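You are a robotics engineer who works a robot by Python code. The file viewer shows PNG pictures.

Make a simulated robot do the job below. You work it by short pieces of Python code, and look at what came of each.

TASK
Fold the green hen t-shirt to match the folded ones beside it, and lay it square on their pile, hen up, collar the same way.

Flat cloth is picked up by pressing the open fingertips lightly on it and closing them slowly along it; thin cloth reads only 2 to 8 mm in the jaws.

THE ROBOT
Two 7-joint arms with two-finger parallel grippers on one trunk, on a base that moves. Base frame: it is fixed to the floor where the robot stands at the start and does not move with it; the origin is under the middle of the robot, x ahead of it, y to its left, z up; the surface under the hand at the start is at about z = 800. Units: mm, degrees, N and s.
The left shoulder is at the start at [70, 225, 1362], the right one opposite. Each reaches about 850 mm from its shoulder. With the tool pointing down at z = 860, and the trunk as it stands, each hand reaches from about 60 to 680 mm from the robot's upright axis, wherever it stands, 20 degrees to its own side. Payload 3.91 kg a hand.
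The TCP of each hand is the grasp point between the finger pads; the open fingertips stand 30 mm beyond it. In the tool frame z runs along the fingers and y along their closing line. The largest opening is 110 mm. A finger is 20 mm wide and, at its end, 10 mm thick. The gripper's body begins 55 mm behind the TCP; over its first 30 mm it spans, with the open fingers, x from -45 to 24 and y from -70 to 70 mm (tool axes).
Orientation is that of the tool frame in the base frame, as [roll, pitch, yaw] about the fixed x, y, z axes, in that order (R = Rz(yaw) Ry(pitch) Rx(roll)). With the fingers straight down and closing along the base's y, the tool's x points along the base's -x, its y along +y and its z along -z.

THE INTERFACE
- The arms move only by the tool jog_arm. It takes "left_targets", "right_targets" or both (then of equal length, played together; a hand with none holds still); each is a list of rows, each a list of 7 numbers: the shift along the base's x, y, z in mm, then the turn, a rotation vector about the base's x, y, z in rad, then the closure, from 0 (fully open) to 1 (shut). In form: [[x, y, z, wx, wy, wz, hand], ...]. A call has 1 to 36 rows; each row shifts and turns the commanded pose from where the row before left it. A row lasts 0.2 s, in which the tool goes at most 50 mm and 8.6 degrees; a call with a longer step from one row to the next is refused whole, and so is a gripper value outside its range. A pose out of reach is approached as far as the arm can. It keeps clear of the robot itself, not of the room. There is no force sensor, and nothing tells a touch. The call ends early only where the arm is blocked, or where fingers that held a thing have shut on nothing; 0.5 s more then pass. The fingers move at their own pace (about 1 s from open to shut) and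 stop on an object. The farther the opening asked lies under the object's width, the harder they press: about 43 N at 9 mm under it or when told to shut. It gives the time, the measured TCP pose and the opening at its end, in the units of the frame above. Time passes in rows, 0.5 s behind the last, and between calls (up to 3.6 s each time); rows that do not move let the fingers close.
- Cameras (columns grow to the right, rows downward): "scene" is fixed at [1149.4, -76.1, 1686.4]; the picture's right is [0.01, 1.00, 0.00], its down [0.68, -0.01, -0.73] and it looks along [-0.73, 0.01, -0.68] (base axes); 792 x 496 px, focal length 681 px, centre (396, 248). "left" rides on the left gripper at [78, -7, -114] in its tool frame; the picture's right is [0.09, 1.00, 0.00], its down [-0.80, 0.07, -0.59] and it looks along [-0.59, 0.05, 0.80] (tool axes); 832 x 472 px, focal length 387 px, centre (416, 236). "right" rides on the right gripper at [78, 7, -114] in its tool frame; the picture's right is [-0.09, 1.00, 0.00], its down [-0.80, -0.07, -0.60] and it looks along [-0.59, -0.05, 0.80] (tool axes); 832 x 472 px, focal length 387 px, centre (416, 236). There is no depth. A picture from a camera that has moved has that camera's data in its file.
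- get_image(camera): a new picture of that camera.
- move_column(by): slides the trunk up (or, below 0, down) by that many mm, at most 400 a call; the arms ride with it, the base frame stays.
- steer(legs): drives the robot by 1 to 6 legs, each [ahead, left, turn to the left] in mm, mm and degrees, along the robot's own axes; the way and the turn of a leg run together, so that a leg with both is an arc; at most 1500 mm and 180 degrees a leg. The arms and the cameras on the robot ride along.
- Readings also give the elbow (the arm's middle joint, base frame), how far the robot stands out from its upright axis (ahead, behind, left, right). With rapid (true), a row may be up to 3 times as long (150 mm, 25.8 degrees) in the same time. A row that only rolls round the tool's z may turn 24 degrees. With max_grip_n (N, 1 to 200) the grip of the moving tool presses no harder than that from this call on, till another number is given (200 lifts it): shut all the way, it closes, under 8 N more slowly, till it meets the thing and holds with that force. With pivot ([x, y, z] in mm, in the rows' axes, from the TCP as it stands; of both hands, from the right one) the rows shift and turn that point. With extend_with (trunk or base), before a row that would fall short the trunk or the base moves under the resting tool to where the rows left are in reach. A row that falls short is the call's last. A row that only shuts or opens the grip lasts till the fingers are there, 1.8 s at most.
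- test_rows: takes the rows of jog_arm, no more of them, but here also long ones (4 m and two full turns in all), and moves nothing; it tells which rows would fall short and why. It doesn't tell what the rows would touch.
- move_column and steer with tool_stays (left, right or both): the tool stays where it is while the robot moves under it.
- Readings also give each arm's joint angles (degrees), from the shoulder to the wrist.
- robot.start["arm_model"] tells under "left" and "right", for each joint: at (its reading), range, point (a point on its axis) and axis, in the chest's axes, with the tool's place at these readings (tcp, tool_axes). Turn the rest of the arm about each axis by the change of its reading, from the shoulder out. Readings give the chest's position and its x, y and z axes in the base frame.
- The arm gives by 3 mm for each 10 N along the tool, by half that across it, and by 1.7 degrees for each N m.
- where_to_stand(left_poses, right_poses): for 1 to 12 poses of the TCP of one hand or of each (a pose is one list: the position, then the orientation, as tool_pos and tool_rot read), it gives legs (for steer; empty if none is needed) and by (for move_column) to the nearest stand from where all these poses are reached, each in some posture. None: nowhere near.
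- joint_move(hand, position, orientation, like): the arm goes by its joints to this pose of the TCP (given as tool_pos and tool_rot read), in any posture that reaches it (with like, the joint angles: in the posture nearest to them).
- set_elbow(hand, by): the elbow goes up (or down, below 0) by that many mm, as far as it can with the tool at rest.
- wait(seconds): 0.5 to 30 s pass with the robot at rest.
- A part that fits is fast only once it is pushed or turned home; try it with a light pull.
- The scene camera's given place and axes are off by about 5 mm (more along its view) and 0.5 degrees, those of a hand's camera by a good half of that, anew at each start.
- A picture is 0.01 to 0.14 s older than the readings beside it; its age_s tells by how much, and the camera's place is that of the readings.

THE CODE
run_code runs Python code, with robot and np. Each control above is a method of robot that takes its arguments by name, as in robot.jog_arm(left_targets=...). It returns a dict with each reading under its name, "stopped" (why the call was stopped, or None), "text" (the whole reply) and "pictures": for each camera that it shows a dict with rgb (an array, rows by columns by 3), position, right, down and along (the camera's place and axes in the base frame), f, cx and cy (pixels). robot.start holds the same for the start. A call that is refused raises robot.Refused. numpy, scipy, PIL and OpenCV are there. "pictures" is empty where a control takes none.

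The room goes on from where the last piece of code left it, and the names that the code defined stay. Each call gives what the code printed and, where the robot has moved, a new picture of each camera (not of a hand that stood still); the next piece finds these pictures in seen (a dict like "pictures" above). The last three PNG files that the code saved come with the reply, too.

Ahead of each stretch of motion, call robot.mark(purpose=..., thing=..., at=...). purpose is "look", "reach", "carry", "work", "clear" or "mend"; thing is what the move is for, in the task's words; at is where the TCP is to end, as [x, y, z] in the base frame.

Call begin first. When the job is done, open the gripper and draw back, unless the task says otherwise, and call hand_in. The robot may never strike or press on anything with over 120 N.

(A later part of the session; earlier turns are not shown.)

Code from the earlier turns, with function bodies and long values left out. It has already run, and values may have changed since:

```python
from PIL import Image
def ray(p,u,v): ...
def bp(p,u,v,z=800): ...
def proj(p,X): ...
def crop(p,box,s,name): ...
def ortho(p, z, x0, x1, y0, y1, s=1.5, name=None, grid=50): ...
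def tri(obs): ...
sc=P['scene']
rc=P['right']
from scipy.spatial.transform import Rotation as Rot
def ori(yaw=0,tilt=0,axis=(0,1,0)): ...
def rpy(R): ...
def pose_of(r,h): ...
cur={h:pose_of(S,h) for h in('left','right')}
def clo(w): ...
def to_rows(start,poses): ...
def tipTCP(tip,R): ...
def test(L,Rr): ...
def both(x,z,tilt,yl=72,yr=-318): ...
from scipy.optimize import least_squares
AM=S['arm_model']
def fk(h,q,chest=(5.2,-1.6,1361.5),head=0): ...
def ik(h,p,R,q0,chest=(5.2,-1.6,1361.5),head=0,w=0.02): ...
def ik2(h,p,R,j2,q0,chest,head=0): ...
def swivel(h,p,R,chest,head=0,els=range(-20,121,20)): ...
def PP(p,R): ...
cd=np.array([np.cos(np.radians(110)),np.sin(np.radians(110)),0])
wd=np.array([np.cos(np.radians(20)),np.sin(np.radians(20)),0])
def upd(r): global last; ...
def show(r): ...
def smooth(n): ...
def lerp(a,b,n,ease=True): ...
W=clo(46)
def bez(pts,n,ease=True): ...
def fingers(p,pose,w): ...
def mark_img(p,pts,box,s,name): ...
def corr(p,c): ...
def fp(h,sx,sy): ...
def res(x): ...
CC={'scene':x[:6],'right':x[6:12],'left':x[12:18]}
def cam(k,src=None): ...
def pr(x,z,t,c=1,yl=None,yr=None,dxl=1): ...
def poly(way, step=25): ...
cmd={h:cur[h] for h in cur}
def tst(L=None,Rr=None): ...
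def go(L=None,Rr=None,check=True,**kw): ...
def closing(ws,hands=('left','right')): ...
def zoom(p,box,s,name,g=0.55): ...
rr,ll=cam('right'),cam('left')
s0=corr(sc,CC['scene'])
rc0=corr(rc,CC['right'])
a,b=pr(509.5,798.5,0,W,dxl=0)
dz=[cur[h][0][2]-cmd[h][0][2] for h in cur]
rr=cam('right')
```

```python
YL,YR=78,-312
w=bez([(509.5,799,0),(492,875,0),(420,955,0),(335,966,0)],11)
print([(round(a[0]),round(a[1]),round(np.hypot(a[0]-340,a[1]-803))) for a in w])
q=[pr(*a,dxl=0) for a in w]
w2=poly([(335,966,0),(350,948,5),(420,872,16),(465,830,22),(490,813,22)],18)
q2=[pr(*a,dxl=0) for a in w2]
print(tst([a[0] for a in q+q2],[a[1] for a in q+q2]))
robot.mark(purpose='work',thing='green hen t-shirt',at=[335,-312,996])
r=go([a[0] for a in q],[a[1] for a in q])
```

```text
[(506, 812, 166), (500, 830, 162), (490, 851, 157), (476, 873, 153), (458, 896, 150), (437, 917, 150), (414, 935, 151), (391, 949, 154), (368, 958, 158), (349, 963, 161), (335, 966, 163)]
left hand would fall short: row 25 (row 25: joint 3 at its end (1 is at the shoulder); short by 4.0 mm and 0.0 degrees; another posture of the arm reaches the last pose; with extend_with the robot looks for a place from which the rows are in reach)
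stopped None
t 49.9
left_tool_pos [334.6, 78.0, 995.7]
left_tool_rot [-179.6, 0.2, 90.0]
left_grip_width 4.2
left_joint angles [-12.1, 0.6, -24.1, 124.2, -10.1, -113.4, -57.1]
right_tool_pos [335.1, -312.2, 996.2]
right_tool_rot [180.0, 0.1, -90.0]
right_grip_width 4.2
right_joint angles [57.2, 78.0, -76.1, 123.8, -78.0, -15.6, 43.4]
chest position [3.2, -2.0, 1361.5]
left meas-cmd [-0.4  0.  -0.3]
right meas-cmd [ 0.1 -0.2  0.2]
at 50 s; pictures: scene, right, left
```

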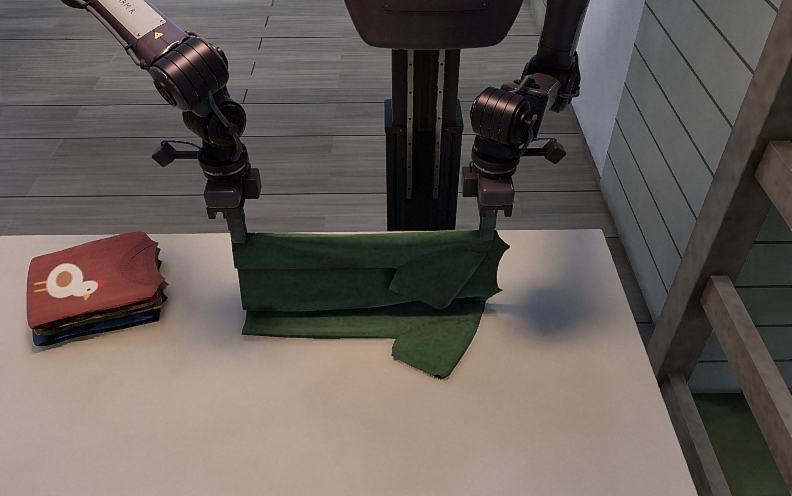

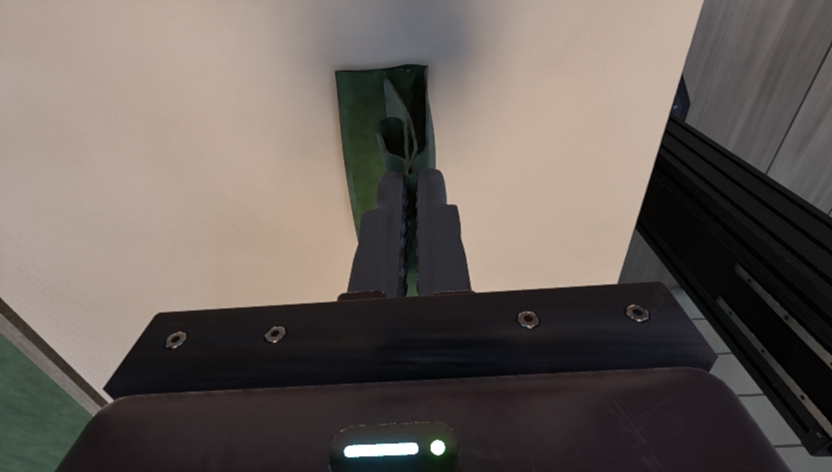

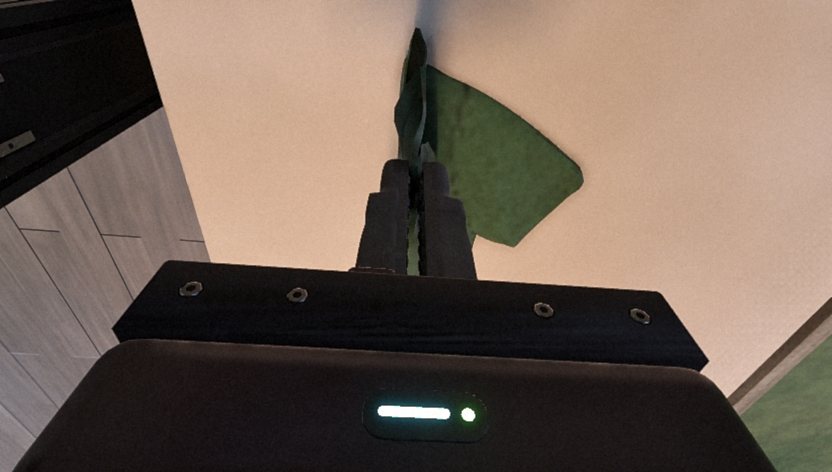

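```python
ortho(cam('scene'),802,150,550,-400,200,2,'o.png')
zoom(seen['right'],(300,40,500,220),5,'a.png'); zoom(seen['scene'],(220,210,520,390),4,'b.png')
rr=cam('right'); print(bp(rr,335,71,802).round(1),bp(rr,428,66,804).round(1),bp(cam('left'),583,180,802).round(1))
for t in (22,18,14):
    w2=poly([(335,966,0),(350,948,3),(420,872,t*.7),(465,830,t),(490,813,t)],18)+[(491,818,t),(497,840,t),(490,870,t/2)]
    q2=[pr(*a,dxl=0) for a in w2]
    print(t,len(q2),tst([a[0] for a in q2],[a[1] for a in q2]))
```

```text
[ 392.3 -325.4  802. ] [ 322.8 -323.2  804. ] [491.6   5.3 802. ]
22 17 left hand would fall short: row 12, 13, 14, 15, 16 (row 12: the arm would meet the robot's body; short by 16.0 mm and 2.0 degrees; another posture of the arm reaches the last pose; with extend_with the robot looks for a place from which the rows are in reach)
18 17 left hand would fall short: row 12, 13, 14, 15 (row 12: the arm would meet the robot's body; short by 8.0 mm and 1.0 degrees; another posture of the arm reaches the last pose; with extend_with the robot looks for a place from which the rows are in reach)
14 17 left hand would fall short: row 12, 13, 14 (row 12: the arm would meet the robot's body; short by 6.0 mm and 0.0 degrees; another posture of the arm reaches the last pose; with extend_with the robot looks for a place from which the rows are in reach)
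at 50 s; pictures: scene, o.png, a.png, b.png
```

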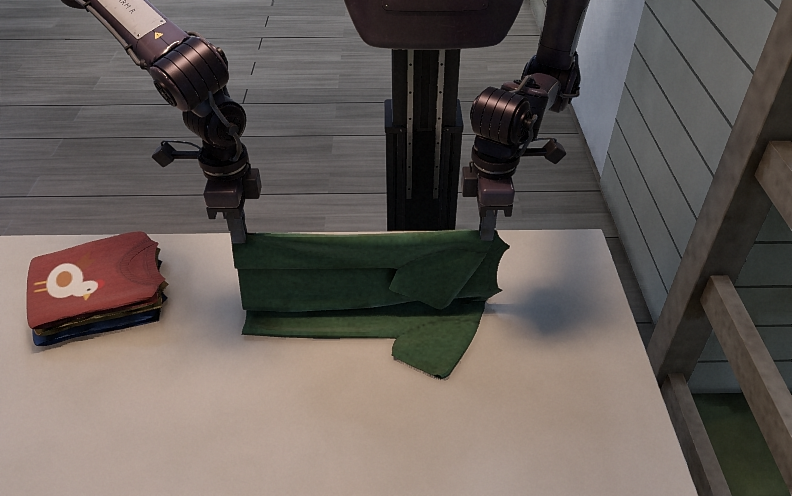

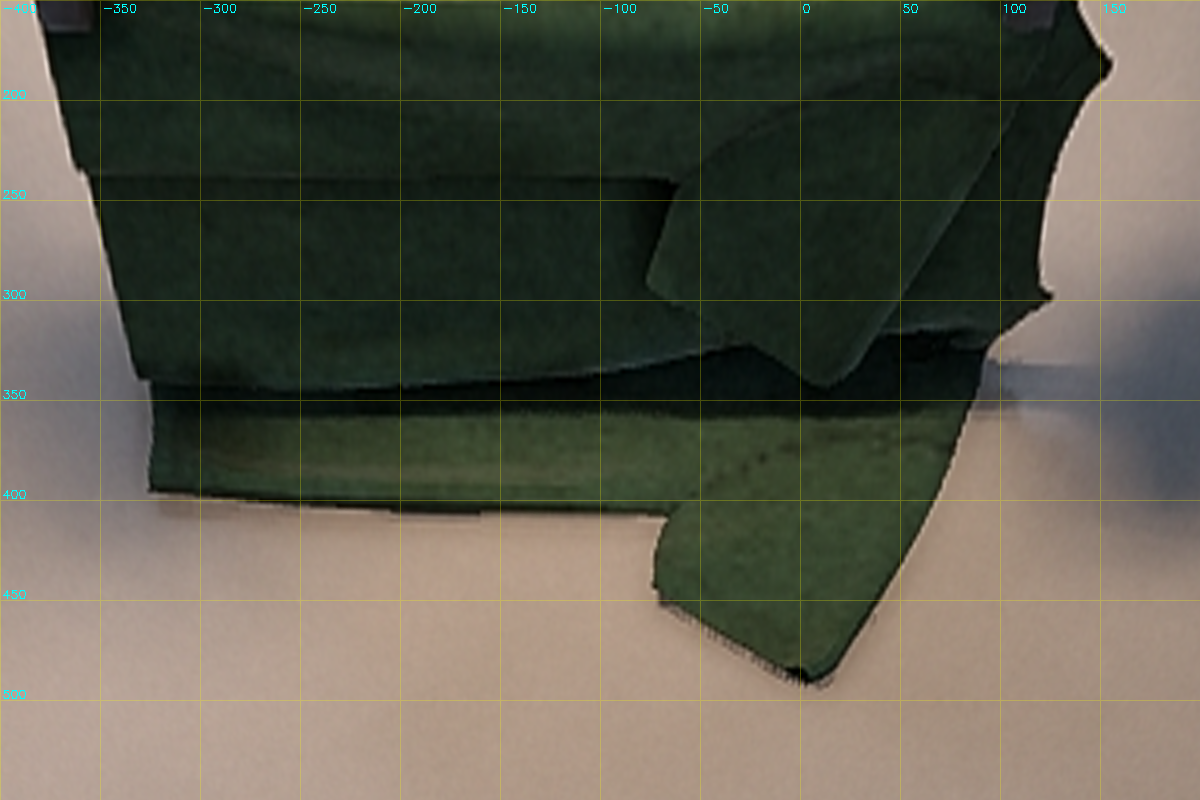

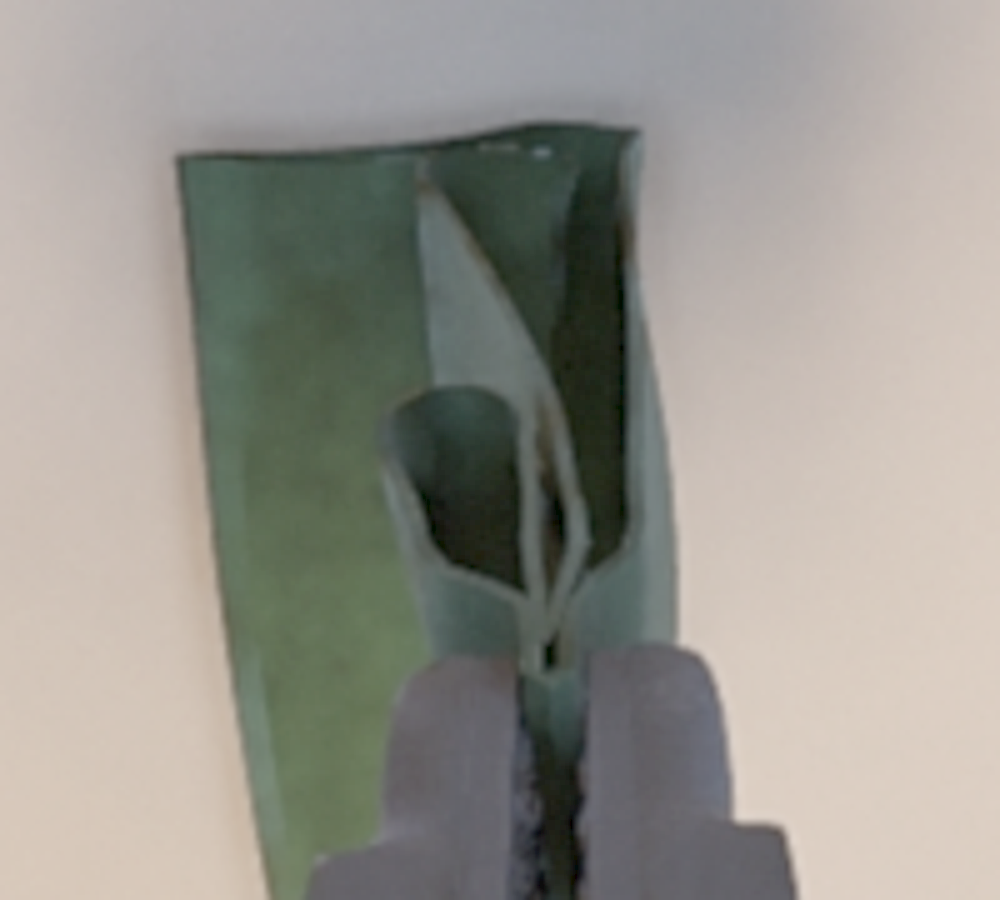

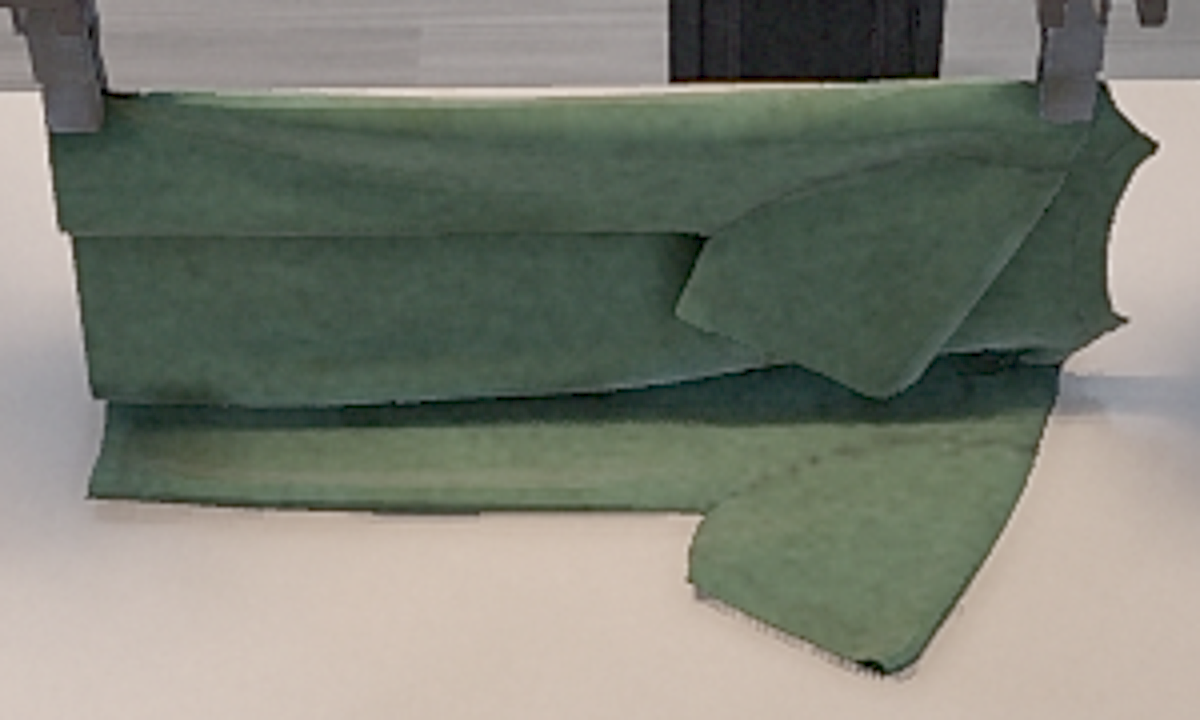

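```python
def laypath(t,t0=0):
    return poly([(335,966,0),(350,948,t0/3),(420,872,t0),(465,831,(t+t0)/2),(490,814,t)],17)
for t,t0 in ((20,0),(15,0),(12,6),(10,5),(8,4),(5,0),(0,0),(20,20),(20,-10)):
    w2=laypath(t,t0)+[(491,818,t),(497,840,t),(490,870,t/2)]
    q2=[pr(*a,dxl=0) for a in w2]
    print(t,t0,len(q2),tst([a[0] for a in q2],[a[1] for a in q2])[:150])
```

```text
20 0 18 left hand would fall short: row 14, 15, 16, 17, 18 (row 14: the arm would meet the robot's body; short by 9.0 mm and 3.0 degrees; another posture of t
15 0 18 left hand would fall short: row 17, 18 (row 17: the arm would meet the robot's body; short by 6.0 mm and 0.0 degrees; another posture of the arm reach
12 6 18 left hand would fall short: row 17 (row 17: the arm would meet the robot's body; short by 20.0 mm and 0.0 degrees; another posture of the arm reaches 
10 5 18 every row is in reach
8 4 18 every row is in reach
5 0 18 every row is in reach
0 0 18 every row is in reach
20 20 18 left hand would fall short: row 2, 3, 4, 5, 12, 14, 15, 16, 17 (row 2: joint 6 at its end (1 is at the shoulder); short by 9.0 mm and 2.0 degrees; ano
20 -10 19 left hand would fall short: row 15, 16, 17, 18, 19 (row 15: the arm would meet the robot's body; short by 8.0 mm and 3.0 degrees; another posture of t
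at 50 s; pictures: scene
```

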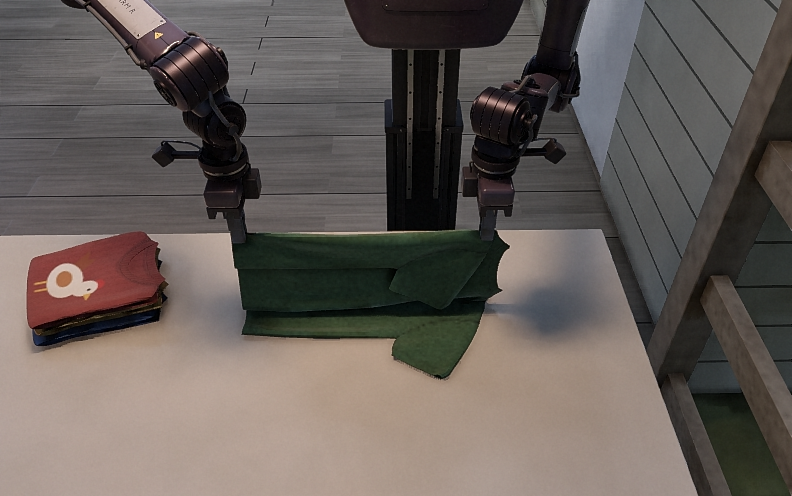

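```python
def lp(t,t0): return poly([(335,966,0),(352,947,t0/3),(421,873,t0),(466,832,(t+t0)/2),(492,814,t)],17)
L=[pr(*a,dxl=0)[0] for a in lp(10,5)]; Rr=[pr(*a,dxl=0)[1] for a in lp(20,12)]
print(len(L),len(Rr))
robot.mark(purpose='work',thing='green hen t-shirt',at=[502,-312,842])
r=go(L,Rr)
```

```text
14 14
stopped None
t 54.7
left_tool_pos [497.8, 78.6, 842.9]
left_tool_rot [-169.8, 0.2, 90.0]
left_grip_width 4.2
left_joint angles [19.1, -7.8, -12.0, 64.1, -9.5, -94.1, -66.3]
right_tool_pos [505.3, -312.7, 840.7]
right_tool_rot [159.9, 0.0, -90.1]
right_grip_width 4.2
right_joint angles [67.2, 14.0, -121.2, 21.1, -74.4, 28.4, 12.0]
chest position [6.1, -1.3, 1360.0]
left meas-cmd [ 0.6  0.6 -0.6]
right meas-cmd [ 3.  -0.7 -1.5]
at 55 s; pictures: scene, right, left
```

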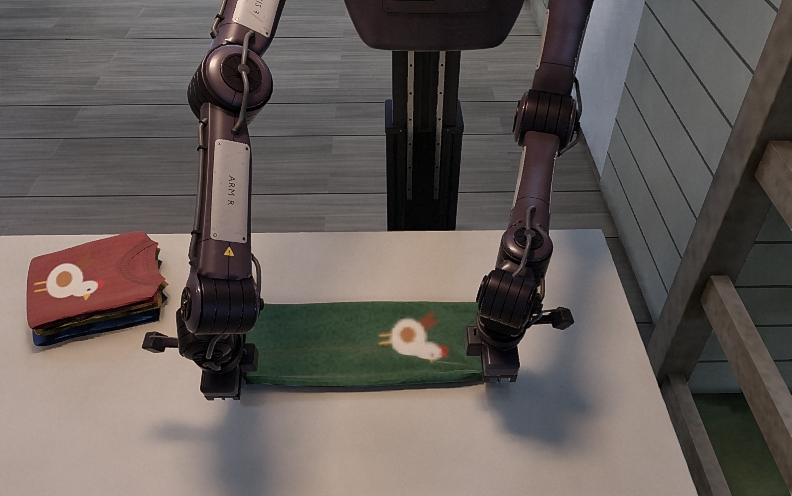

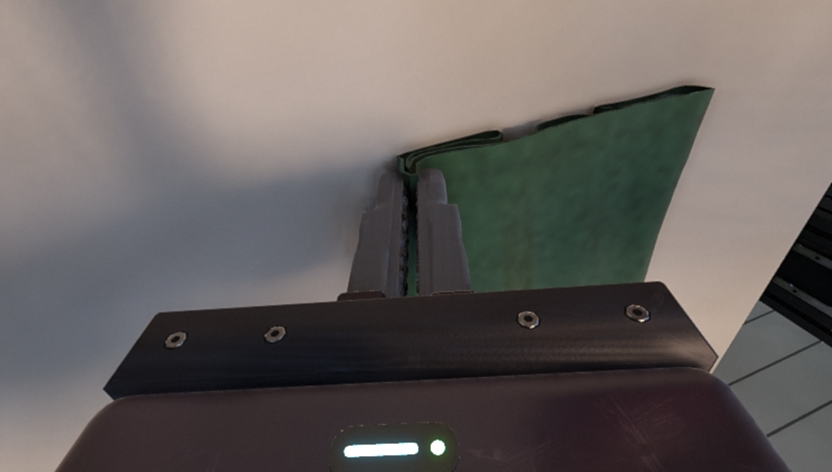

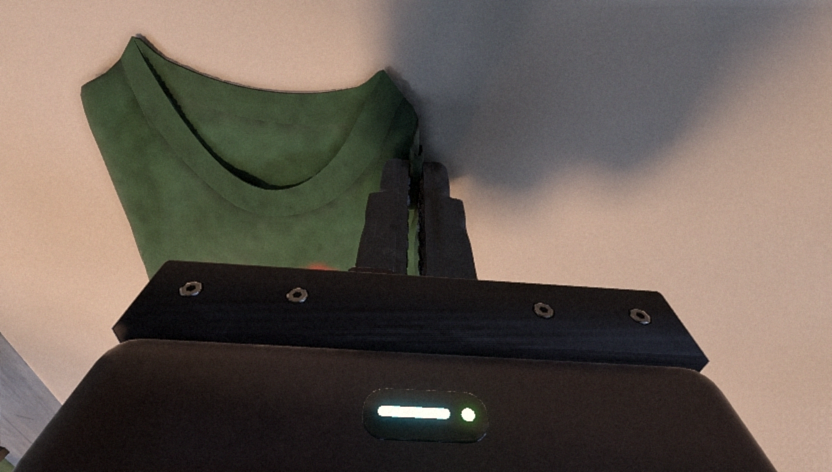

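```python
def rel(t): return [(492,816,t,clo(14)),(493,819,t,clo(26)),(494,822,t,clo(34)),(496,832,t,clo(40)),(497,848,t*.8,W),(490,868,t*.5,W),(480,880,t*.2,W)]
L=[pr(*a,dxl=0)[0] for a in rel(10)]; Rr=[pr(*a,dxl=0)[1] for a in rel(20)]
robot.mark(purpose='clear',thing='green hen t-shirt',at=[482,-312,910])
r=go(L,Rr)
```

```text
stopped None
t 57.3
left_tool_pos [480.4, 77.8, 910.1]
left_tool_rot [-177.8, 0.0, 90.0]
left_grip_width 45.5
left_joint angles [10.4, -5.5, -15.4, 86.5, -10.5, -100.1, -63.4]
right_tool_pos [481.4, -312.1, 910.2]
right_tool_rot [176.0, 0.0, -89.9]
right_grip_width 46.2
right_joint angles [75.9, 49.0, -104.4, 80.2, -67.0, -3.0, 31.3]
chest position [5.5, -1.8, 1360.5]
left meas-cmd [-0.6 -0.2  0.1]
right meas-cmd [-0.7 -0.1  0.3]
at 57 s; pictures: scene, right, left
```

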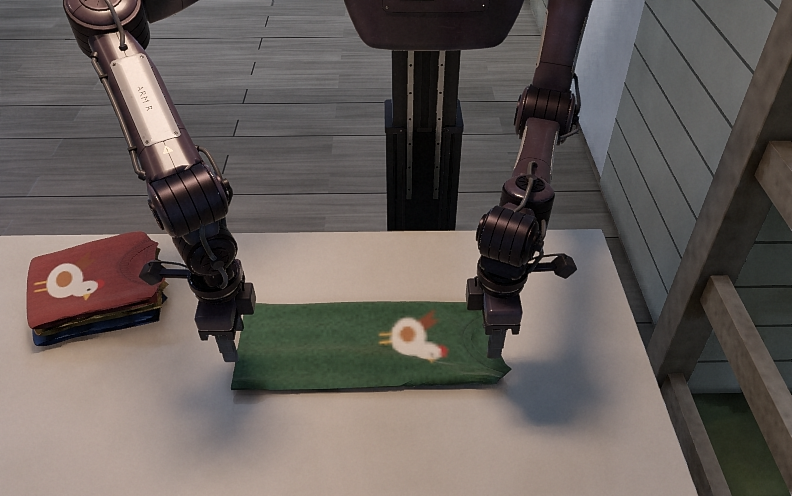

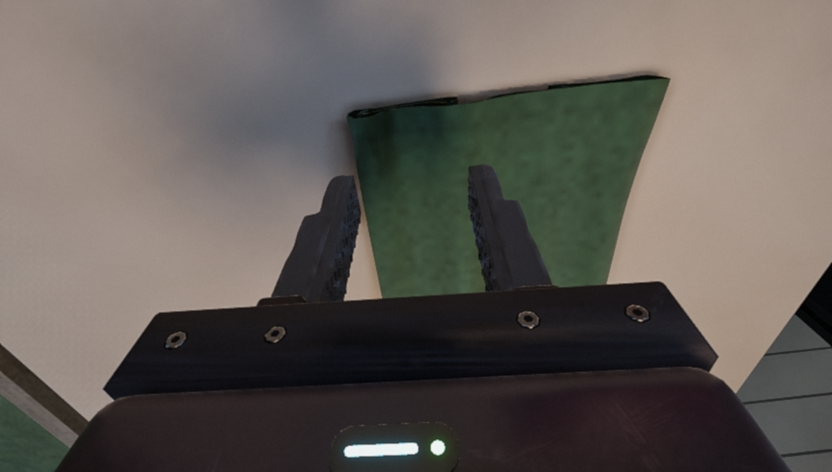

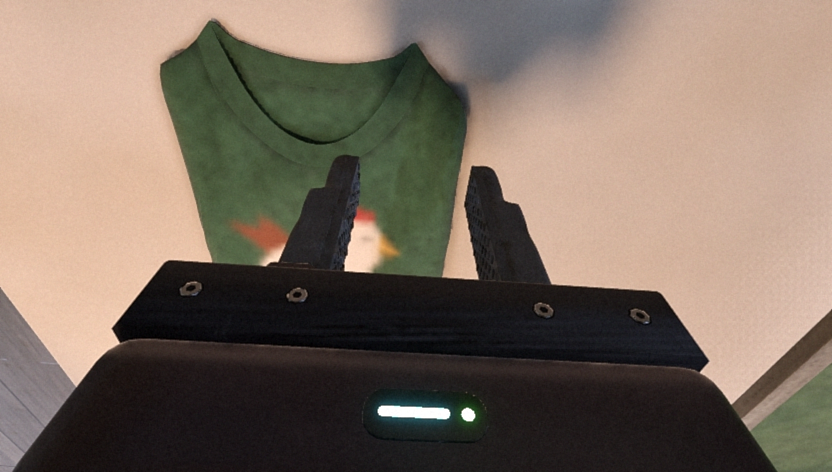

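```python
ortho(cam('scene'),808,280,560,-400,200,2.2,'o.png')
a=ortho(cam('right'),807,300,560,-370,-220,3);b=ortho(cam('left'),807,300,560,-20,150,3)
Image.fromarray((255*(np.hstack([a,b])/255.)**.7).astype('u1')).save('p.png')
print(last['text'])
for farh,yl,yr in (('left',-180,0),('left',-180,180),('right',0,180)):
  for xs in ((347,493),(355,485)):
    xl,xr=(xs[1],xs[0]) if farh=='left' else xs
    L=lerp((*cmd['left'],W),([xl,-104,870],ori(yl+(0.01 if yl else 0)),W),14)
    Rr=lerp((*cmd['right'],W),([xr,-104,870],ori(yr-(0.01 if yr else 0)),W),14)
    print(farh,yl,yr,xs,tst(L,Rr))
```

```text
t: 57.3
left_tool_pos: [480.4, 77.8, 910.1]
left_tool_rot: [-177.8, 0.0, 90.0]
left_grip_width: 45.5
left_joint angles: [10.4, -5.5, -15.4, 86.5, -10.5, -100.1, -63.4]
left_elbow: [143.0, 191.0, 1071.0]
right_tool_pos: [481.4, -312.1, 910.2]
right_tool_rot: [176.0, 0.0, -89.9]
right_grip_width: 46.2
right_joint angles: [75.9, 49.0, -104.4, 80.2, -67.0, -3.0, 31.3]
right_elbow: [274.0, -439.0, 1304.0]
left joints allow a turn about the tool's z of: [60.0, -40.0]
right joints allow a turn about the tool's z of: [150.0, -220.0]
trunk travel left (down, up): [-856.0, 84.0]
robot x, y, heading: [-0.6, -0.6, -0.1]
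stands out: [560.0, 260.0, 280.0, 510.0]
chest position: [5.5, -1.8, 1360.5]
chest axes: [[1.0, 0.0, -0.0041], [0.0001, 1.0, 0.0013], [0.0041, -0.0013, 1.0]]
left -180 0 (347, 493) left hand would fall short: row 5, 6, 7, 8, 9, 10, 11, 12, 13, 14 (row 5: the arm would meet the robot's body; short by 7.0 mm and 3.0 degrees; the last pose is in reach with the trunk moved by -50.0 mm; with extend_with the robot looks for a place from which the rows are in reach)
left -180 0 (355, 485) left hand would fall short: row 6, 7, 8, 9, 10, 11, 12, 13, 14 (row 6: the arm would meet the robot's body; short by 8.0 mm and 4.0 degrees; the last pose is in reach with the trunk moved by -50.0 mm; with extend_with the robot looks for a place from which the rows are in reach)
left -180 180 (347, 493) left hand would fall short: row 5, 6, 7, 8, 9, 10, 11, 12, 13, 14 (row 5: the arm would meet the robot's body; short by 7.0 mm and 3.0 degrees; the last pose is in reach with the trunk moved by -50.0 mm; with extend_with the robot looks for a place from which the rows are in reach)
left -180 180 (355, 485) left hand would fall short: row 6, 7, 8, 9, 10, 11, 12, 13, 14 (row 6: the arm would meet the robot's body; short by 8.0 mm and 4.0 degrees; the last pose is in reach with the trunk moved by -50.0 mm; with extend_with the robot looks for a place from which the rows are in reach)
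right 0 180 (347, 493) left hand would fall short: row 10, 11, 12, 13, 14 (row 10: the arm would meet the robot's body; short by 15.0 mm and 6.0 degrees; another posture of the arm reaches the last pose; with extend_with the robot looks for a place from which the rows are in reach)
right 0 180 (355, 485) left hand would fall short: row 10, 11, 12, 13, 14 (row 10: the arm would meet the robot's body; short by 19.0 mm and 7.0 degrees; another posture of the arm reaches the last pose; with extend_with the robot looks for a place from which the rows are in reach)
at 57 s; pictures: scene, o.png, p.png
```

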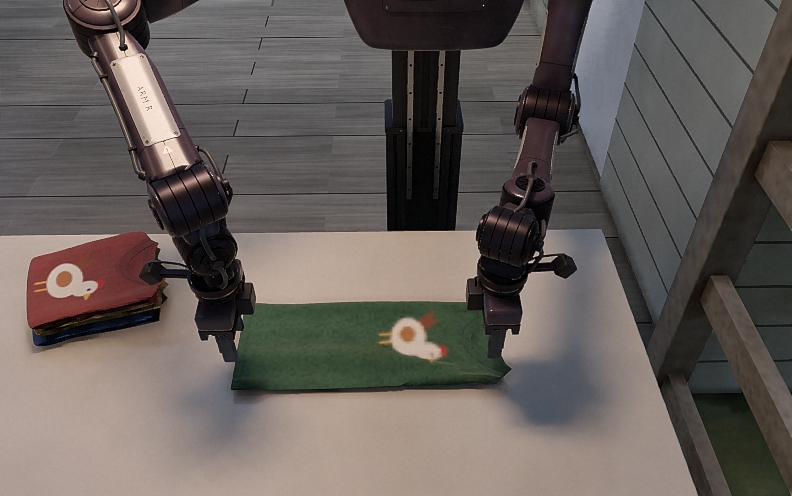

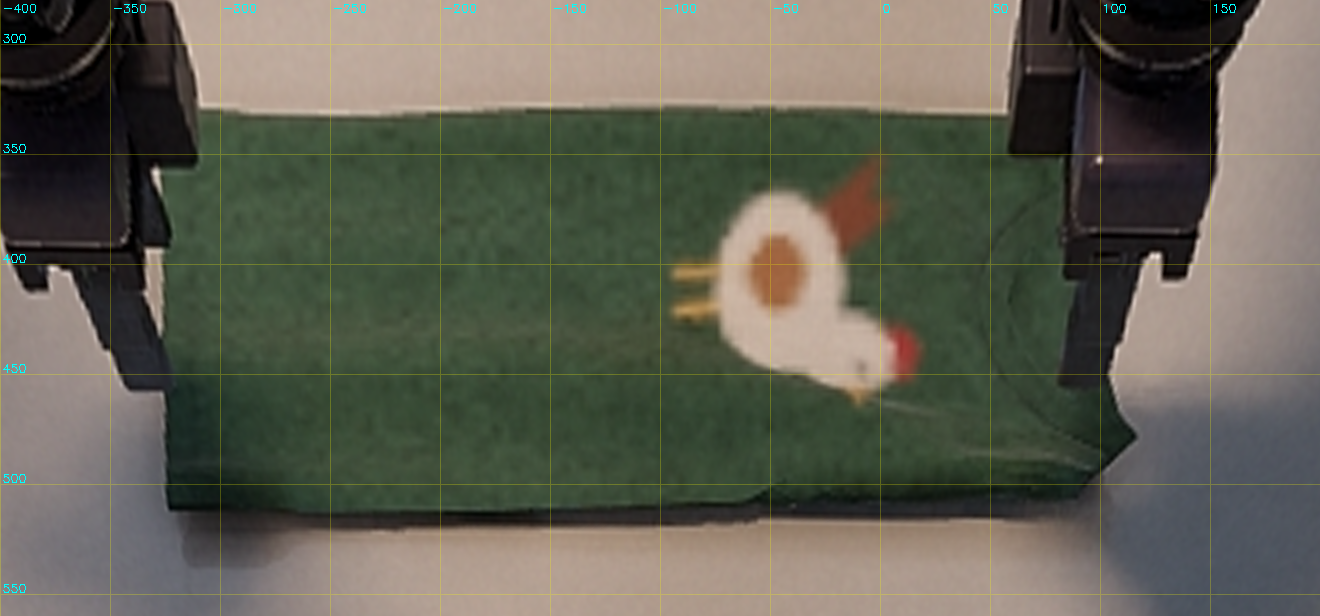

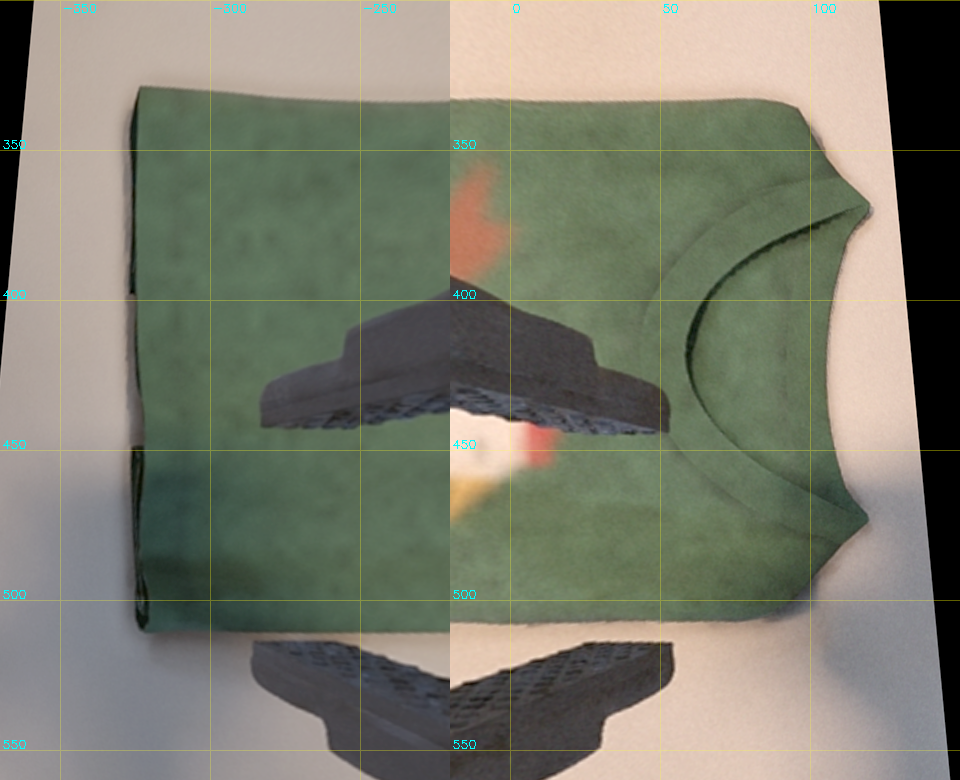

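```python
def segd(a,b,c,d):
    t=np.linspace(0,1,9)[:,None]
    return np.min(np.linalg.norm((a+(b-a)*t)[:,None]-(c+(d-c)*t)[None],axis=2))
def caps(h,q,chest,head):
    p,R,pts=fk(h,q,chest,head); T=lambda v:p+R.apply(v)
    return {'up':(pts[1],pts[3],48),'fore':(pts[3],pts[4],45),'w5':(pts[4],pts[5],48),'w7':(pts[5],T([0,0,-120]),45),
            'body':(T([-10,-45,-80]),T([-10,45,-80]),38),'cam':(T([40,0,-135]),T([85,0,-120]),20)}
def clear(A,B):
    return min((segd(a[0],a[1],b[0],b[1])-a[2]-b[2],ka,kb) for ka,a in A.items() for kb,b in B.items())
def swiv(h,p,R,chest,head,a,q0):
    sg=1 if h=='left' else -1; C=Rot.from_euler('z',head,degrees=True)
    sh=C.apply(AM[h]['point'][1])+chest; w=p-190*R.apply([0,0,1]); ax=(w-sh)/np.linalg.norm(w-sh)
    dn=np.array([0,0,-1.]);dn-=ax*(dn@ax);dn/=np.linalg.norm(dn); ou=np.cross(ax,dn)*sg
    def f(q):
        P_,b,pts=fk(h,q,chest,head); e=pts[3]-sh
        return np.r_[P_-p,(b*R.inv()).as_rotvec()*300,(np.degrees(np.arctan2(e@ou,e@dn))-a)*2]
    s=least_squares(f,q0,max_nfev=30); q=s.x; rg=np.array(AM[h]['range']); m=np.minimum(q-rg[:,0],rg[:,1]-q)
    return q,np.linalg.norm(s.fun),m.min(),m.argmin()+1
fe=np.array([340,-677,0.])
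def place(s,z,t,half=70):
    Rf=ori(20-180,t,wd);Rn=ori(20,t,wd)
    return (tipTCP(fe+cd*s+wd*half+[0,0,z],Rf),Rf),(tipTCP(fe+cd*s-wd*half+[0,0,z],Rn),Rn)
def grasp(z,y=-104,half=70): return (np.array([420+half,y,z+30.]),ori(-180)),(np.array([420-half,y,z+30.]),ori(0))
print(ori(20,20,wd).apply([0,0,1]))
B1=(-30,-130,-10);B2=(-80,-570,-10)
for dz in (0,80):
  print('dz',dz)
  for nm,B,ps in (('g',B1,grasp(803)),('top',B1,grasp(1050)),('p0',B2,place(230,1060,0)),('p1',B2,place(110,955,10)),('p2',B2,place(20,870,20))):
    ch=np.array([B[0]+5,B[1],1361.+dz]); best=[]
    for i,h in enumerate(('left','right')):
        q=np.array([80,50,-110,90,-67,-3,-60. if h=='left' else 120]); o=[]
        for a in (60,80,100,120,140):
            q,e,m,j=swiv(h,*ps[i],ch,B[2],a,q); o.append((m if e<2 else -999,a,j,q))
        print(nm,h,[(a,round(m),int(j)) for m,a,j,_ in o],max(o,key=lambda t:t[0])[3].round())
        best.append(caps(h,max(o,key=lambda t:t[0])[3],ch,B[2]))
    print('   clear',clear(*best))
```

```text
[-0.11697778  0.3213938  -0.93969262]
dz 0
g left [(60, 12, 5), (80, 14, 5), (100, 20, 5), (120, 29, 5), (140, 9, 3)] [  72.   15. -116.   61.  -55.   -2.  -30.]
g right [(60, 11, 5), (80, 14, 5), (100, 15, 2), (120, 7, 7), (140, -8, 7)] [  63.   -8. -110.   64.  -64.  -17.  152.]
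   clear (np.float64(21.49110678389725), 'fore', 'w5')
top left [(60, -34, 5), (80, -20, 5), (100, -6, 5), (120, 10, 5), (140, 13, 3)] [ 118.   18. -134.   95.  -54.   24.   -6.]
top right [(60, -35, 5), (80, -20, 5), (100, -5, 5), (120, -7, 7), (140, -16, 7)] [ 87.  -2. -91.  91. -89.  -2. 173.]
   clear (np.float64(4.112368662853839), 'fore', 'w5')
p0 left [(60, -41, 5), (80, -23, 5), (100, -5, 5), (120, 15, 5), (140, -2, 3)] [ 119.   49. -126.  126.  -69.    8.   13.]
p0 right [(60, -38, 5), (80, -22, 5), (100, -6, 5), (120, -8, 7), (140, -16, 7)] [ 89. -13. -91. 101. -90.  -1. 174.]
   clear (np.float64(32.749502171329), 'w5', 'w5')
p1 left [(60, -35, 5), (80, -20, 5), (100, -6, 5), (120, 9, 5), (140, 13, 3)] [ 105.    8. -134.   94.  -57.   16.   22.]
p1 right [(60, -16, 5), (80, 0, 5), (100, 16, 5), (120, 14, 7), (140, 4, 7)] [  81.   17. -104.  110.  -68.   -9.  150.]
   clear (np.float64(15.266336480643275), 'w5', 'w5')
p2 left [(60, 3, 5), (80, 1, 5), (100, 0, 5), (120, 0, 5), (140, 0, 5)] [ 52. -16. -28.  20. -81. -88. -41.]
p2 right [(60, 0, 5), (80, 14, 5), (100, 29, 5), (120, 18, 3), (140, -1, 3)] [  69.   34. -105.   98.  -55.   -3.  119.]
   clear (np.float64(44.00000000000004), 'body', 'body')
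dz 80
g left [(60, 31, 2), (80, 29, 5), (100, 28, 5), (120, 29, 2), (140, 13, 3)] [ 38.   8. -50.  36. -51. -46. -88.]
g right [(60, 15, 2), (80, 13, 2), (100, 9, 2), (120, 5, 2), (140, -3, 3)] [ 37.  -8. -78.  43. -53. -45. 110.]
   clear (np.float64(40.07807637366), 'w5', 'w5')
top left [(60, -23, 5), (80, -11, 5), (100, 2, 5), (120, 17, 5), (140, 11, 3)] [  94.   24. -115.   85.  -67.    5.  -18.]
top right [(60, -24, 5), (80, -11, 5), (100, 2, 5), (120, -5, 7), (140, -15, 7)] [ 80.  -2. -98.  87. -82.  -9. 169.]
   clear (np.float64(19.846600517744648), 'fore', 'w5')
p0 left [(60, -32, 5), (80, -14, 5), (100, 3, 5), (120, 20, 3), (140, -2, 3)] [ 105.   47. -127.  121.  -63.   -3.    9.]
p0 right [(60, -28, 5), (80, -13, 5), (100, 2, 7), (120, -5, 7), (140, -15, 7)] [  81.  -14. -101.   97.  -82.   -9.  170.]
   clear (np.float64(36.482360858025544), 'w5', 'w5')
p1 left [(60, -20, 5), (80, -9, 5), (100, 2, 5), (120, 14, 5), (140, 10, 3)] [  82.   13. -118.   80.  -70.   -1.    9.]
p1 right [(60, -1, 5), (80, 11, 5), (100, 25, 5), (120, 19, 3), (140, 4, 3)] [  73.   15. -111.  100.  -59.  -14.  141.]
   clear (np.float64(32.14312452914004), 'w5', 'w5')
p2 left [(60, 7, 2), (80, 6, 2), (100, 5, 2), (120, 4, 2), (140, 1, 4)] [ 46. -16. -37.  16. -44. -78. -74.]
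p2 right [(60, 13, 5), (80, 23, 5), (100, 35, 5), (120, 18, 3), (140, -3, 3)] [  60.   29. -106.   84.  -49.   -4.  110.]
   clear (np.float64(44.00000000000054), 'body', 'body')
at 57 s; pictures: none, as the robot has not moved
```

```python
def bfk(h,Q):
    m=AM[h]; N=len(Q); R=np.tile(np.eye(3),(N,1,1)); t=np.zeros((N,3)); pts=[];axs=[]
    for i in range(7):
        a=np.array(m['axis'][i]);a/=np.linalg.norm(a); p=np.array(m['point'][i])
        pts.append(R@p+t); axs.append(R@a)
        K=np.array([[0,-a[2],a[1]],[a[2],0,-a[0]],[-a[1],a[0],0]]); th=np.radians(Q[:,i]-m['at'][i])[:,None,None]
        Ri=np.eye(3)+np.sin(th)*K+(1-np.cos(th))*(K@K)
        t=np.einsum('nij,nj->ni',R,p-Ri@p)+t; R=R@Ri
    return R@np.array(m['tcp'])+t, R@np.array(m['tool_axes']).T, np.stack(pts,1), np.stack(axs,1)
def bik(h,Pt,Rt,A,Q0,it=25):
    # chest-frame targets, swivel angles A
    sg=1 if h=='left' else -1; sh=np.array(AM[h]['point'][1]); w=Pt-190*Rt[:,:,2]; ax=w-sh; ax/=np.linalg.norm(ax,axis=1)[:,None]
    dn=np.array([0,0,-1.])+ax*ax[:,2:3]; dn/=np.linalg.norm(dn,axis=1)[:,None]; ou=np.cross(ax,dn)*sg
    Q=Q0.copy()
    for k in range(it):
        p,R,pts,axs=bfk(h,Q); e=pts[:,3]-sh; u=(e*ou).sum(1); d=(e*dn).sum(1)
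        da=(np.radians(A)-np.arctan2(u,d)+np.pi)%(2*np.pi)-np.pi
        err=np.c_[Pt-p,Rot.from_matrix(Rt@R.transpose(0,2,1)).as_rotvec()*300,da*150]
        J=np.zeros((len(Q),7,7)); J[:,:3]=np.cross(axs,p[:,None]-pts).transpose(0,2,1); J[:,3:6]=axs.transpose(0,2,1)*300
        de=np.cross(axs[:,:3],pts[:,3:4]-pts[:,:3]); J[:,6,:3]=150*(d[:,None]*(de*ou[:,None]).sum(2)-u[:,None]*(de*dn[:,None]).sum(2))/(u*u+d*d+1)[:,None]
        dq=np.linalg.solve(J.transpose(0,2,1)@J+np.eye(7)*30,np.einsum('nji,nj->ni',J,err)[...,None])[...,0]
        dq=np.degrees(dq); dq*=np.minimum(1,25/np.abs(dq).max(1))[:,None]; Q+=dq
    Q[:,6]=(Q[:,6]+180)%360-180
    rg=np.array(AM[h]['range']).copy(); rg[1,0]=-11
    M=np.minimum(Q-rg[:,0],rg[:,1]-Q); m=np.where(np.linalg.norm(err,axis=1)<3,M.min(1),-99)
    return Q,m,M.argmin(1)+1,(p,R,pts)
def bcaps(p,R,pts):
    T=lambda v:p+R@np.array(v,float)
    C=[(pts[:,2],pts[:,3],48),(pts[:,3],pts[:,4],45),(pts[:,4],pts[:,5],48),(pts[:,5],T([0,0,-120]),42),(T([-10,-45,-80]),T([-10,45,-80]),36),(T([50,0,-135]),T([88,0,-120]),18)]
    t=np.linspace(0,1,5)[None,:,None]
    return np.concatenate([a[:,None]+(b-a)[:,None]*t for a,b,_ in C],1),np.repeat([c[2] for c in C],5)
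SW={'down':np.array([-10,0,10,20,30.]),'out':np.array([80,95,110,125,140.])}
def evalB(Bs,ps,fam):
    # Bs: N x 4 (x,y,head,dz)
    Bs=np.array(Bs,float); C=Rot.from_euler('z',-Bs[:,2:3],degrees=True).as_matrix(); ch=np.c_[Bs[:,:2],1361+Bs[:,3]]
    out=[]
    for i,h in enumerate(('left','right')):
        Pt=np.einsum('nij,nj->ni',C,ps[i][0]-ch)-[5,0,0]; Rt=C@ps[i][1].as_matrix(); A=SW[fam[i]]; k=len(A)
        sg=-1 if h=='left' else 1
        q0=np.array([80,35,-105,90,-67,-3,0. if h=='left' else 120]) if fam[i]=='out' else np.array([10,5,20*sg,90,0,-105,-120. if h=='left' else 0])
        Q,m,j,g=bik(h,np.repeat(Pt,k,0),np.repeat(Rt,k,0),np.tile(A,len(Bs)),np.tile(q0,(len(Bs)*k,1)))
        X,rad=bcaps(*g)
        cf=(np.linalg.norm(X[:,25:30,None]-X[:,None,5:10],axis=3)-63).min((1,2))
        m=np.minimum(m,cf)
        out.append((Q.reshape(-1,k,7),m.reshape(-1,k),j.reshape(-1,k),X.reshape(len(Bs),k,-1,3)))
    (Ql,ml,jl,Xl),(Qr,mr,jr,Xr)=out; res_=[]
    for n in range(len(Bs)):
        if ml[n].max()<-20 or mr[n].max()<-20: res_.append((min(ml[n].max(),mr[n].max()),None)); continue
        D=(np.linalg.norm(Xl[n][:,None,:,None]-Xr[n][None,:,None],axis=4)-rad[:,None]-rad[None]).min((2,3))
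        sc_=np.minimum(np.minimum(ml[n][:,None],mr[n][None]),(D-12)/2); a,b=np.unravel_index(sc_.argmax(),sc_.shape)
        res_.append((sc_[a,b],(Ql[n,a].round(),Qr[n,b].round(),round(D[a,b]))))
    return res_
import itertools,time
t0=time.time()
G1=list(itertools.product((-60,0),(-200,-130,-60,0,60),(0,-15,-30),(-80,0,80)))
G2=list(itertools.product((-150,-80,0),(-600,-520,-440,-360),(0,-15,-30,-45),(-80,0,80)))
for fam in (('out','out'),('out','down'),('down','out'),('down','down')):
    for nm,G,pl in (('grasp',G1,[grasp(803,half=73),grasp(1040,half=73)]),('place',G2,[place(230,1050,0,73),place(110,955,5,73),place(20,870,15,73)])):
        E=[evalB(G,ps,fam) for ps in pl]; s_=np.min([[e[0] for e in E_] for E_ in E],0)
        o=np.argsort(-s_)[:4]
        print(fam,nm,[(G[n],round(s_[n])) for n in o]); print('     ',[E_[o[0]][1] for E_ in E])
print(time.time()-t0)
```

```text
Traceback (most recent call last):
  File "code34", line 60, in <module>
    E=[evalB(G,ps,fam) for ps in pl]; s_=np.min([[e[0] for e in E_] for E_ in E],0)
       ~~~~~^^^^^^^^^^
  File "code34", line 42, in evalB
    Q,m,j,g=bik(h,np.repeat(Pt,k,0),np.repeat(Rt,k,0),np.tile(A,len(Bs)),np.tile(q0,(len(Bs)*k,1)))
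            ~~~^^^^^^^^^^^^^^^^^^^^^^^^^^^^^^^^^^^^^^^^^^^^^^^^^^^^^^^^^^^^^^^^^^^^^^^^^^^^^^^^^^^^
  File "code34", line 23, in bik
    dq=np.degrees(dq); dq*=np.minimum(1,25/np.abs(dq).max(1))[:,None]; Q+=dq
                                                                       ^^^^^
numpy._core._exceptions._UFuncOutputCastingError: Cannot cast ufunc 'add' output from dtype('float64') to dtype('int64') with casting rule 'same_kind'
at 57 s; pictures: none, as the robot has not moved
```

```python
_bik=bik
def bik(h,Pt,Rt,A,Q0,it=25): return _bik(h,Pt,Rt,A,Q0.astype(float),it)
t0=time.time()
for fam in (('out','out'),('out','down'),('down','out'),('down','down')):
    for nm,G,pl in (('grasp',G1,[grasp(803,half=73),grasp(1040,half=73)]),('place',G2,[place(230,1050,0,73),place(110,955,5,73),place(20,870,15,73)])):
        E=[evalB(G,ps,fam) for ps in pl]; s_=np.min([[e[0] for e in E_] for E_ in E],0)
        o=np.argsort(-s_)[:4]
        print(fam,nm,[(G[n],round(s_[n])) for n in o])
        for E_ in E: print('     ',E_[o[0]][1])
print(time.time()-t0)
```

```text
('out', 'out') grasp [((0, 60, -30, 0), 14), ((0, 60, -30, 80), 12), ((0, -130, 0, 0), 9), ((0, 60, -30, -80), 8)]
      (array([ 58.,  16., -88.,  55., -66., -20., -26.]), array([  61.,    4., -105.,   72.,  -65.,  -22.,  127.]), 46)
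      (array([ 105.,   22., -117.,   90.,  -69.,   14.,    7.]), array([ 107.,    5., -113.,  104.,  -66.,   12.,  158.]), 43)
('out', 'out') place [((0, -360, -45, 80), 7), ((-80, -440, -30, -80), 6), ((-80, -360, -45, -80), 4), ((-80, -440, -30, 0), 3)]
      (array([  93.,   51., -119.,  135.,  -70.,  -16.,   56.]), array([  91.,   -4., -111.,  118.,  -71.,   -9.,  146.]), 49)
      (array([  89.,   24., -128.,   98.,  -55.,   -2.,   48.]), array([  80.,   12., -117.,   98.,  -60.,   -9.,  110.]), 48)
      (array([ 50.,  -2., -49.,  22., -76., -53., -16.]), array([ 49.,  12., -76.,  55., -76., -21.,  60.]), 50)
('out', 'down') grasp [((0, -130, 0, 80), 0), ((0, -200, 0, 80), -3), ((-60, -200, 0, 80), -5), ((0, -130, -15, 80), -5)]
      (array([ 45.,  -4., -67.,  25., -52., -36., -83.]), array([  2.,  -2., -42.,  71.,  -0., -74.,  42.]), 50)
      (array([  85.,   12., -103.,   77.,  -75.,   -2.,  -24.]), array([  -4.,   -9.,  -32.,  109.,  -25., -113.,   55.]), 50)
('out', 'down') place [((0, -600, 0, 0), -13), ((0, -440, -15, 80), -17), ((-150, -600, -30, 80), -18), ((0, -600, -15, 0), -18)]
      (array([ 82.,  50., -85., 132., -92.,  -5.,  12.]), array([  -6.,  -11.,  -64.,  119.,  -17., -128.,   57.]), 50)
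      (array([ 75.,  20., -95., 102., -88., -15.,  13.]), array([ -20.,    7.,  -42.,  128.,  -10., -107.,   32.]), 50)
      (array([  71.,  -12., -108.,   56.,  -84.,   -8.,    2.]), array([-26.,   1., -26., 119.,  51., -96., -46.]), 50)
('down', 'out') grasp [((0, 60, -30, 80), 1), ((-60, 60, -30, 80), -1), ((0, 0, -15, 80), -3), ((-60, -60, -15, 80), -3)]
      (array([  25.,    1.,  -24.,   45.,  -27.,  -66., -104.]), array([ 45.,   1., -93.,  53., -57., -32., 104.]), 46)
      (array([  17.,   -5.,  -15.,   92.,    0., -109., -134.]), array([  87.,    7., -108.,   96.,  -72.,   -4.,  149.]), 13)
('down', 'out') place [((0, -360, -45, 80), 5), ((-80, -440, -30, 80), 1), ((-80, -360, -45, 80), 1), ((0, -440, -30, 80), 1)]
      (array([ -28.,    6.,  -11.,  138.,    0., -110., -103.]), array([  91.,   -4., -111.,  118.,  -71.,   -9.,  146.]), 47)
      (array([  -4.,    1.,  -16.,  102.,   -3., -103.,  -95.]), array([  68.,   16., -103.,   96.,  -71.,  -18.,  104.]), 50)
      (array([ 32.,  -4., -16.,  41., -56., -87., -44.]), array([ 49.,  12., -76.,  55., -76., -21.,  60.]), 50)
('down', 'down') grasp [((-60, -60, -15, 80), -6), ((0, -60, -15, 80), -9), ((0, -60, 0, 80), -9), ((0, -60, -30, 80), -10)]
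      (array([  34.,   -4.,  -21.,   29.,  -19.,  -61., -129.]), array([ 17.,  -8., -43.,  53., -16., -70.,  43.]), 26)
      (array([  26.,  -14.,    4.,   77.,  -48., -110., -116.]), array([   7.,  -17.,  -28.,   93.,  -33., -112.,   46.]), 7)
('down', 'down') place [((0, -600, 0, 0), -15), ((0, -440, -15, 80), -17), ((-150, -600, -30, 80), -18), ((0, -600, -15, 0), -18)]
      (array([  -1.,   21.,  -26.,  137.,   29., -130., -155.]), array([  -6.,  -11.,  -64.,  119.,  -17., -128.,   57.]), -14)
      (array([  -3.,   -9.,  -21.,  110.,  -30., -117., -111.]), array([ -20.,    7.,  -42.,  128.,  -10., -107.,   32.]), 16)
      (array([  18.,   -7.,  -51.,   75.,   16., -107., -127.]), array([-26.,   1., -26., 119.,  51., -96., -46.]), 24)
5.326086521148682
at 57 s; pictures: none, as the robot has not moved
```

```python
def place(s,z,tl,tr,half=73):
    Rf=ori(20-180,tl,wd);Rn=ori(20,tr,wd)
    return (tipTCP(fe+cd*s+wd*half+[0,0,z],Rf),Rf),(tipTCP(fe+cd*s-wd*half+[0,0,z],Rn),Rn)
G2=list(itertools.product((-160,-120,-80,-40),(-560,-520,-480,-440,-400),(0,-10,-20,-30,-40),(-100,-50,0)))
pl=[place(245,1050,-5,20),place(120,960,0,20),place(20,870,10,20)]
E=[evalB(G2,ps,('out','out')) for ps in pl]; s_=np.min([[e[0] for e in E_] for E_ in E],0)
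for n in np.argsort(-s_)[:25]: print(G2[n],[round(E_[n][0]) for E_ in E])
for E_ in E: print('     ',E_[np.argmax(s_)][1])
G1=list(itertools.product((-60,-30,0),(-160,-130,-100,-70,-40),(0,-10,-20),(-100,-50,0)))
E=[evalB(G1,ps,('out','out')) for ps in [grasp(803,half=73),grasp(920,half=73),grasp(1040,half=73)]]; s_=np.min([[e[0] for e in E_] for E_ in E],0)
for n in np.argsort(-s_)[:25]: print(G1[n],[round(E_[n][0]) for E_ in E])
for E_ in E: print('     ',E_[np.argmax(s_)][1])
```

```text
(-80, -520, -20, 0) [9, 21, 12]
(-120, -480, -30, 0) [8, 19, 13]
(-120, -480, -30, -50) [8, 20, 13]
(-80, -440, -30, 0) [8, 21, 10]
(-120, -520, -20, -50) [8, 21, 10]
(-120, -400, -40, -50) [8, 13, 8]
(-120, -440, -30, -50) [8, 20, 11]
(-120, -520, -20, 0) [12, 21, 7]
(-160, -440, -30, 0) [11, 19, 7]
(-80, -520, -20, -50) [7, 21, 10]
(-120, -440, -30, 0) [12, 21, 6]
(-80, -400, -30, -100) [8, 17, 6]
(-80, -560, -20, 0) [6, 18, 15]
(-120, -400, -40, 0) [9, 15, 6]
(-80, -480, -20, -50) [9, 21, 6]
(-80, -480, -20, -100) [6, 17, 6]
(-160, -520, -20, 0) [10, 21, 5]
(-80, -440, -30, -50) [5, 21, 12]
(-120, -560, -20, -50) [5, 20, 16]
(-160, -480, -30, -50) [5, 16, 12]
(-40, -560, -10, -50) [5, 18, 8]
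(-120, -560, -20, 0) [5, 20, 14]
(-40, -480, -20, 0) [5, 21, 5]
(-160, -480, -30, 0) [5, 14, 8]
(-160, -440, -30, -50) [7, 17, 5]
      (array([ 115.,   66., -123.,  135.,  -72.,   -1.,   16.]), array([ 85.,   3., -93., 111., -71.,   2., 158.]), 54)
      (array([ 102.,   30., -126.,  107.,  -58.,    2.,   24.]), array([  89.,   18., -114.,  108.,  -52.,    6.,  138.]), 54)
      (array([  79.,    1., -117.,   56.,  -71.,    6.,    8.]), array([ 64.,  28., -96.,  88., -64.,  -2., 106.]), 52)
(-60, -40, -20, -50) [8, 9, 8]
(0, -100, 0, 0) [11, 7, 10]
(-60, -40, -20, 0) [7, 8, 8]
(0, -70, 0, -50) [7, 6, 8]
(0, -100, 0, -100) [6, 10, 7]
(-30, -130, 0, -50) [8, 6, 7]
(-60, -40, -20, -100) [7, 7, 6]
(0, -100, 0, -50) [5, 9, 9]
(0, -130, 0, -50) [5, 6, 10]
(0, -160, 0, -50) [5, 5, 10]
(-30, -130, 0, 0) [9, 4, 7]
(-60, -40, -10, 0) [5, 8, 4]
(-60, -70, -20, -100) [4, 4, 6]
(-30, -100, 0, -50) [9, 4, 6]
(-30, -40, -20, 0) [10, 10, 4]
(0, -70, 0, 0) [5, 4, 8]
(-60, -70, -10, 0) [12, 9, 4]
(-30, -100, 0, -100) [4, 5, 4]
(-60, -70, -20, -50) [4, 4, 5]
(0, -100, -10, -100) [5, 4, 4]
(0, -40, 0, -100) [4, 4, 5]
(-30, -130, 0, -100) [4, 7, 4]
(-30, -70, -20, 0) [5, 4, 3]
(0, -100, -10, 0) [11, 3, 4]
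(0, -130, 0, 0) [9, 3, 11]
      (array([ 63.,  19., -84.,  55., -73., -19., -38.]), array([  65.,   -3., -100.,   66.,  -72.,  -19.,  139.]), 45)
      (array([  95.,   21., -118.,   77.,  -65.,   10.,  -13.]), array([  87.,   -2., -105.,   84.,  -75.,   -2.,  156.]), 32)
      (array([ 109.,   23., -115.,   83.,  -75.,   19.,  -11.]), array([ 109.,   -1., -106.,   93.,  -72.,   19.,  164.]), 39)
at 57 s; pictures: none, as the robot has not moved
```

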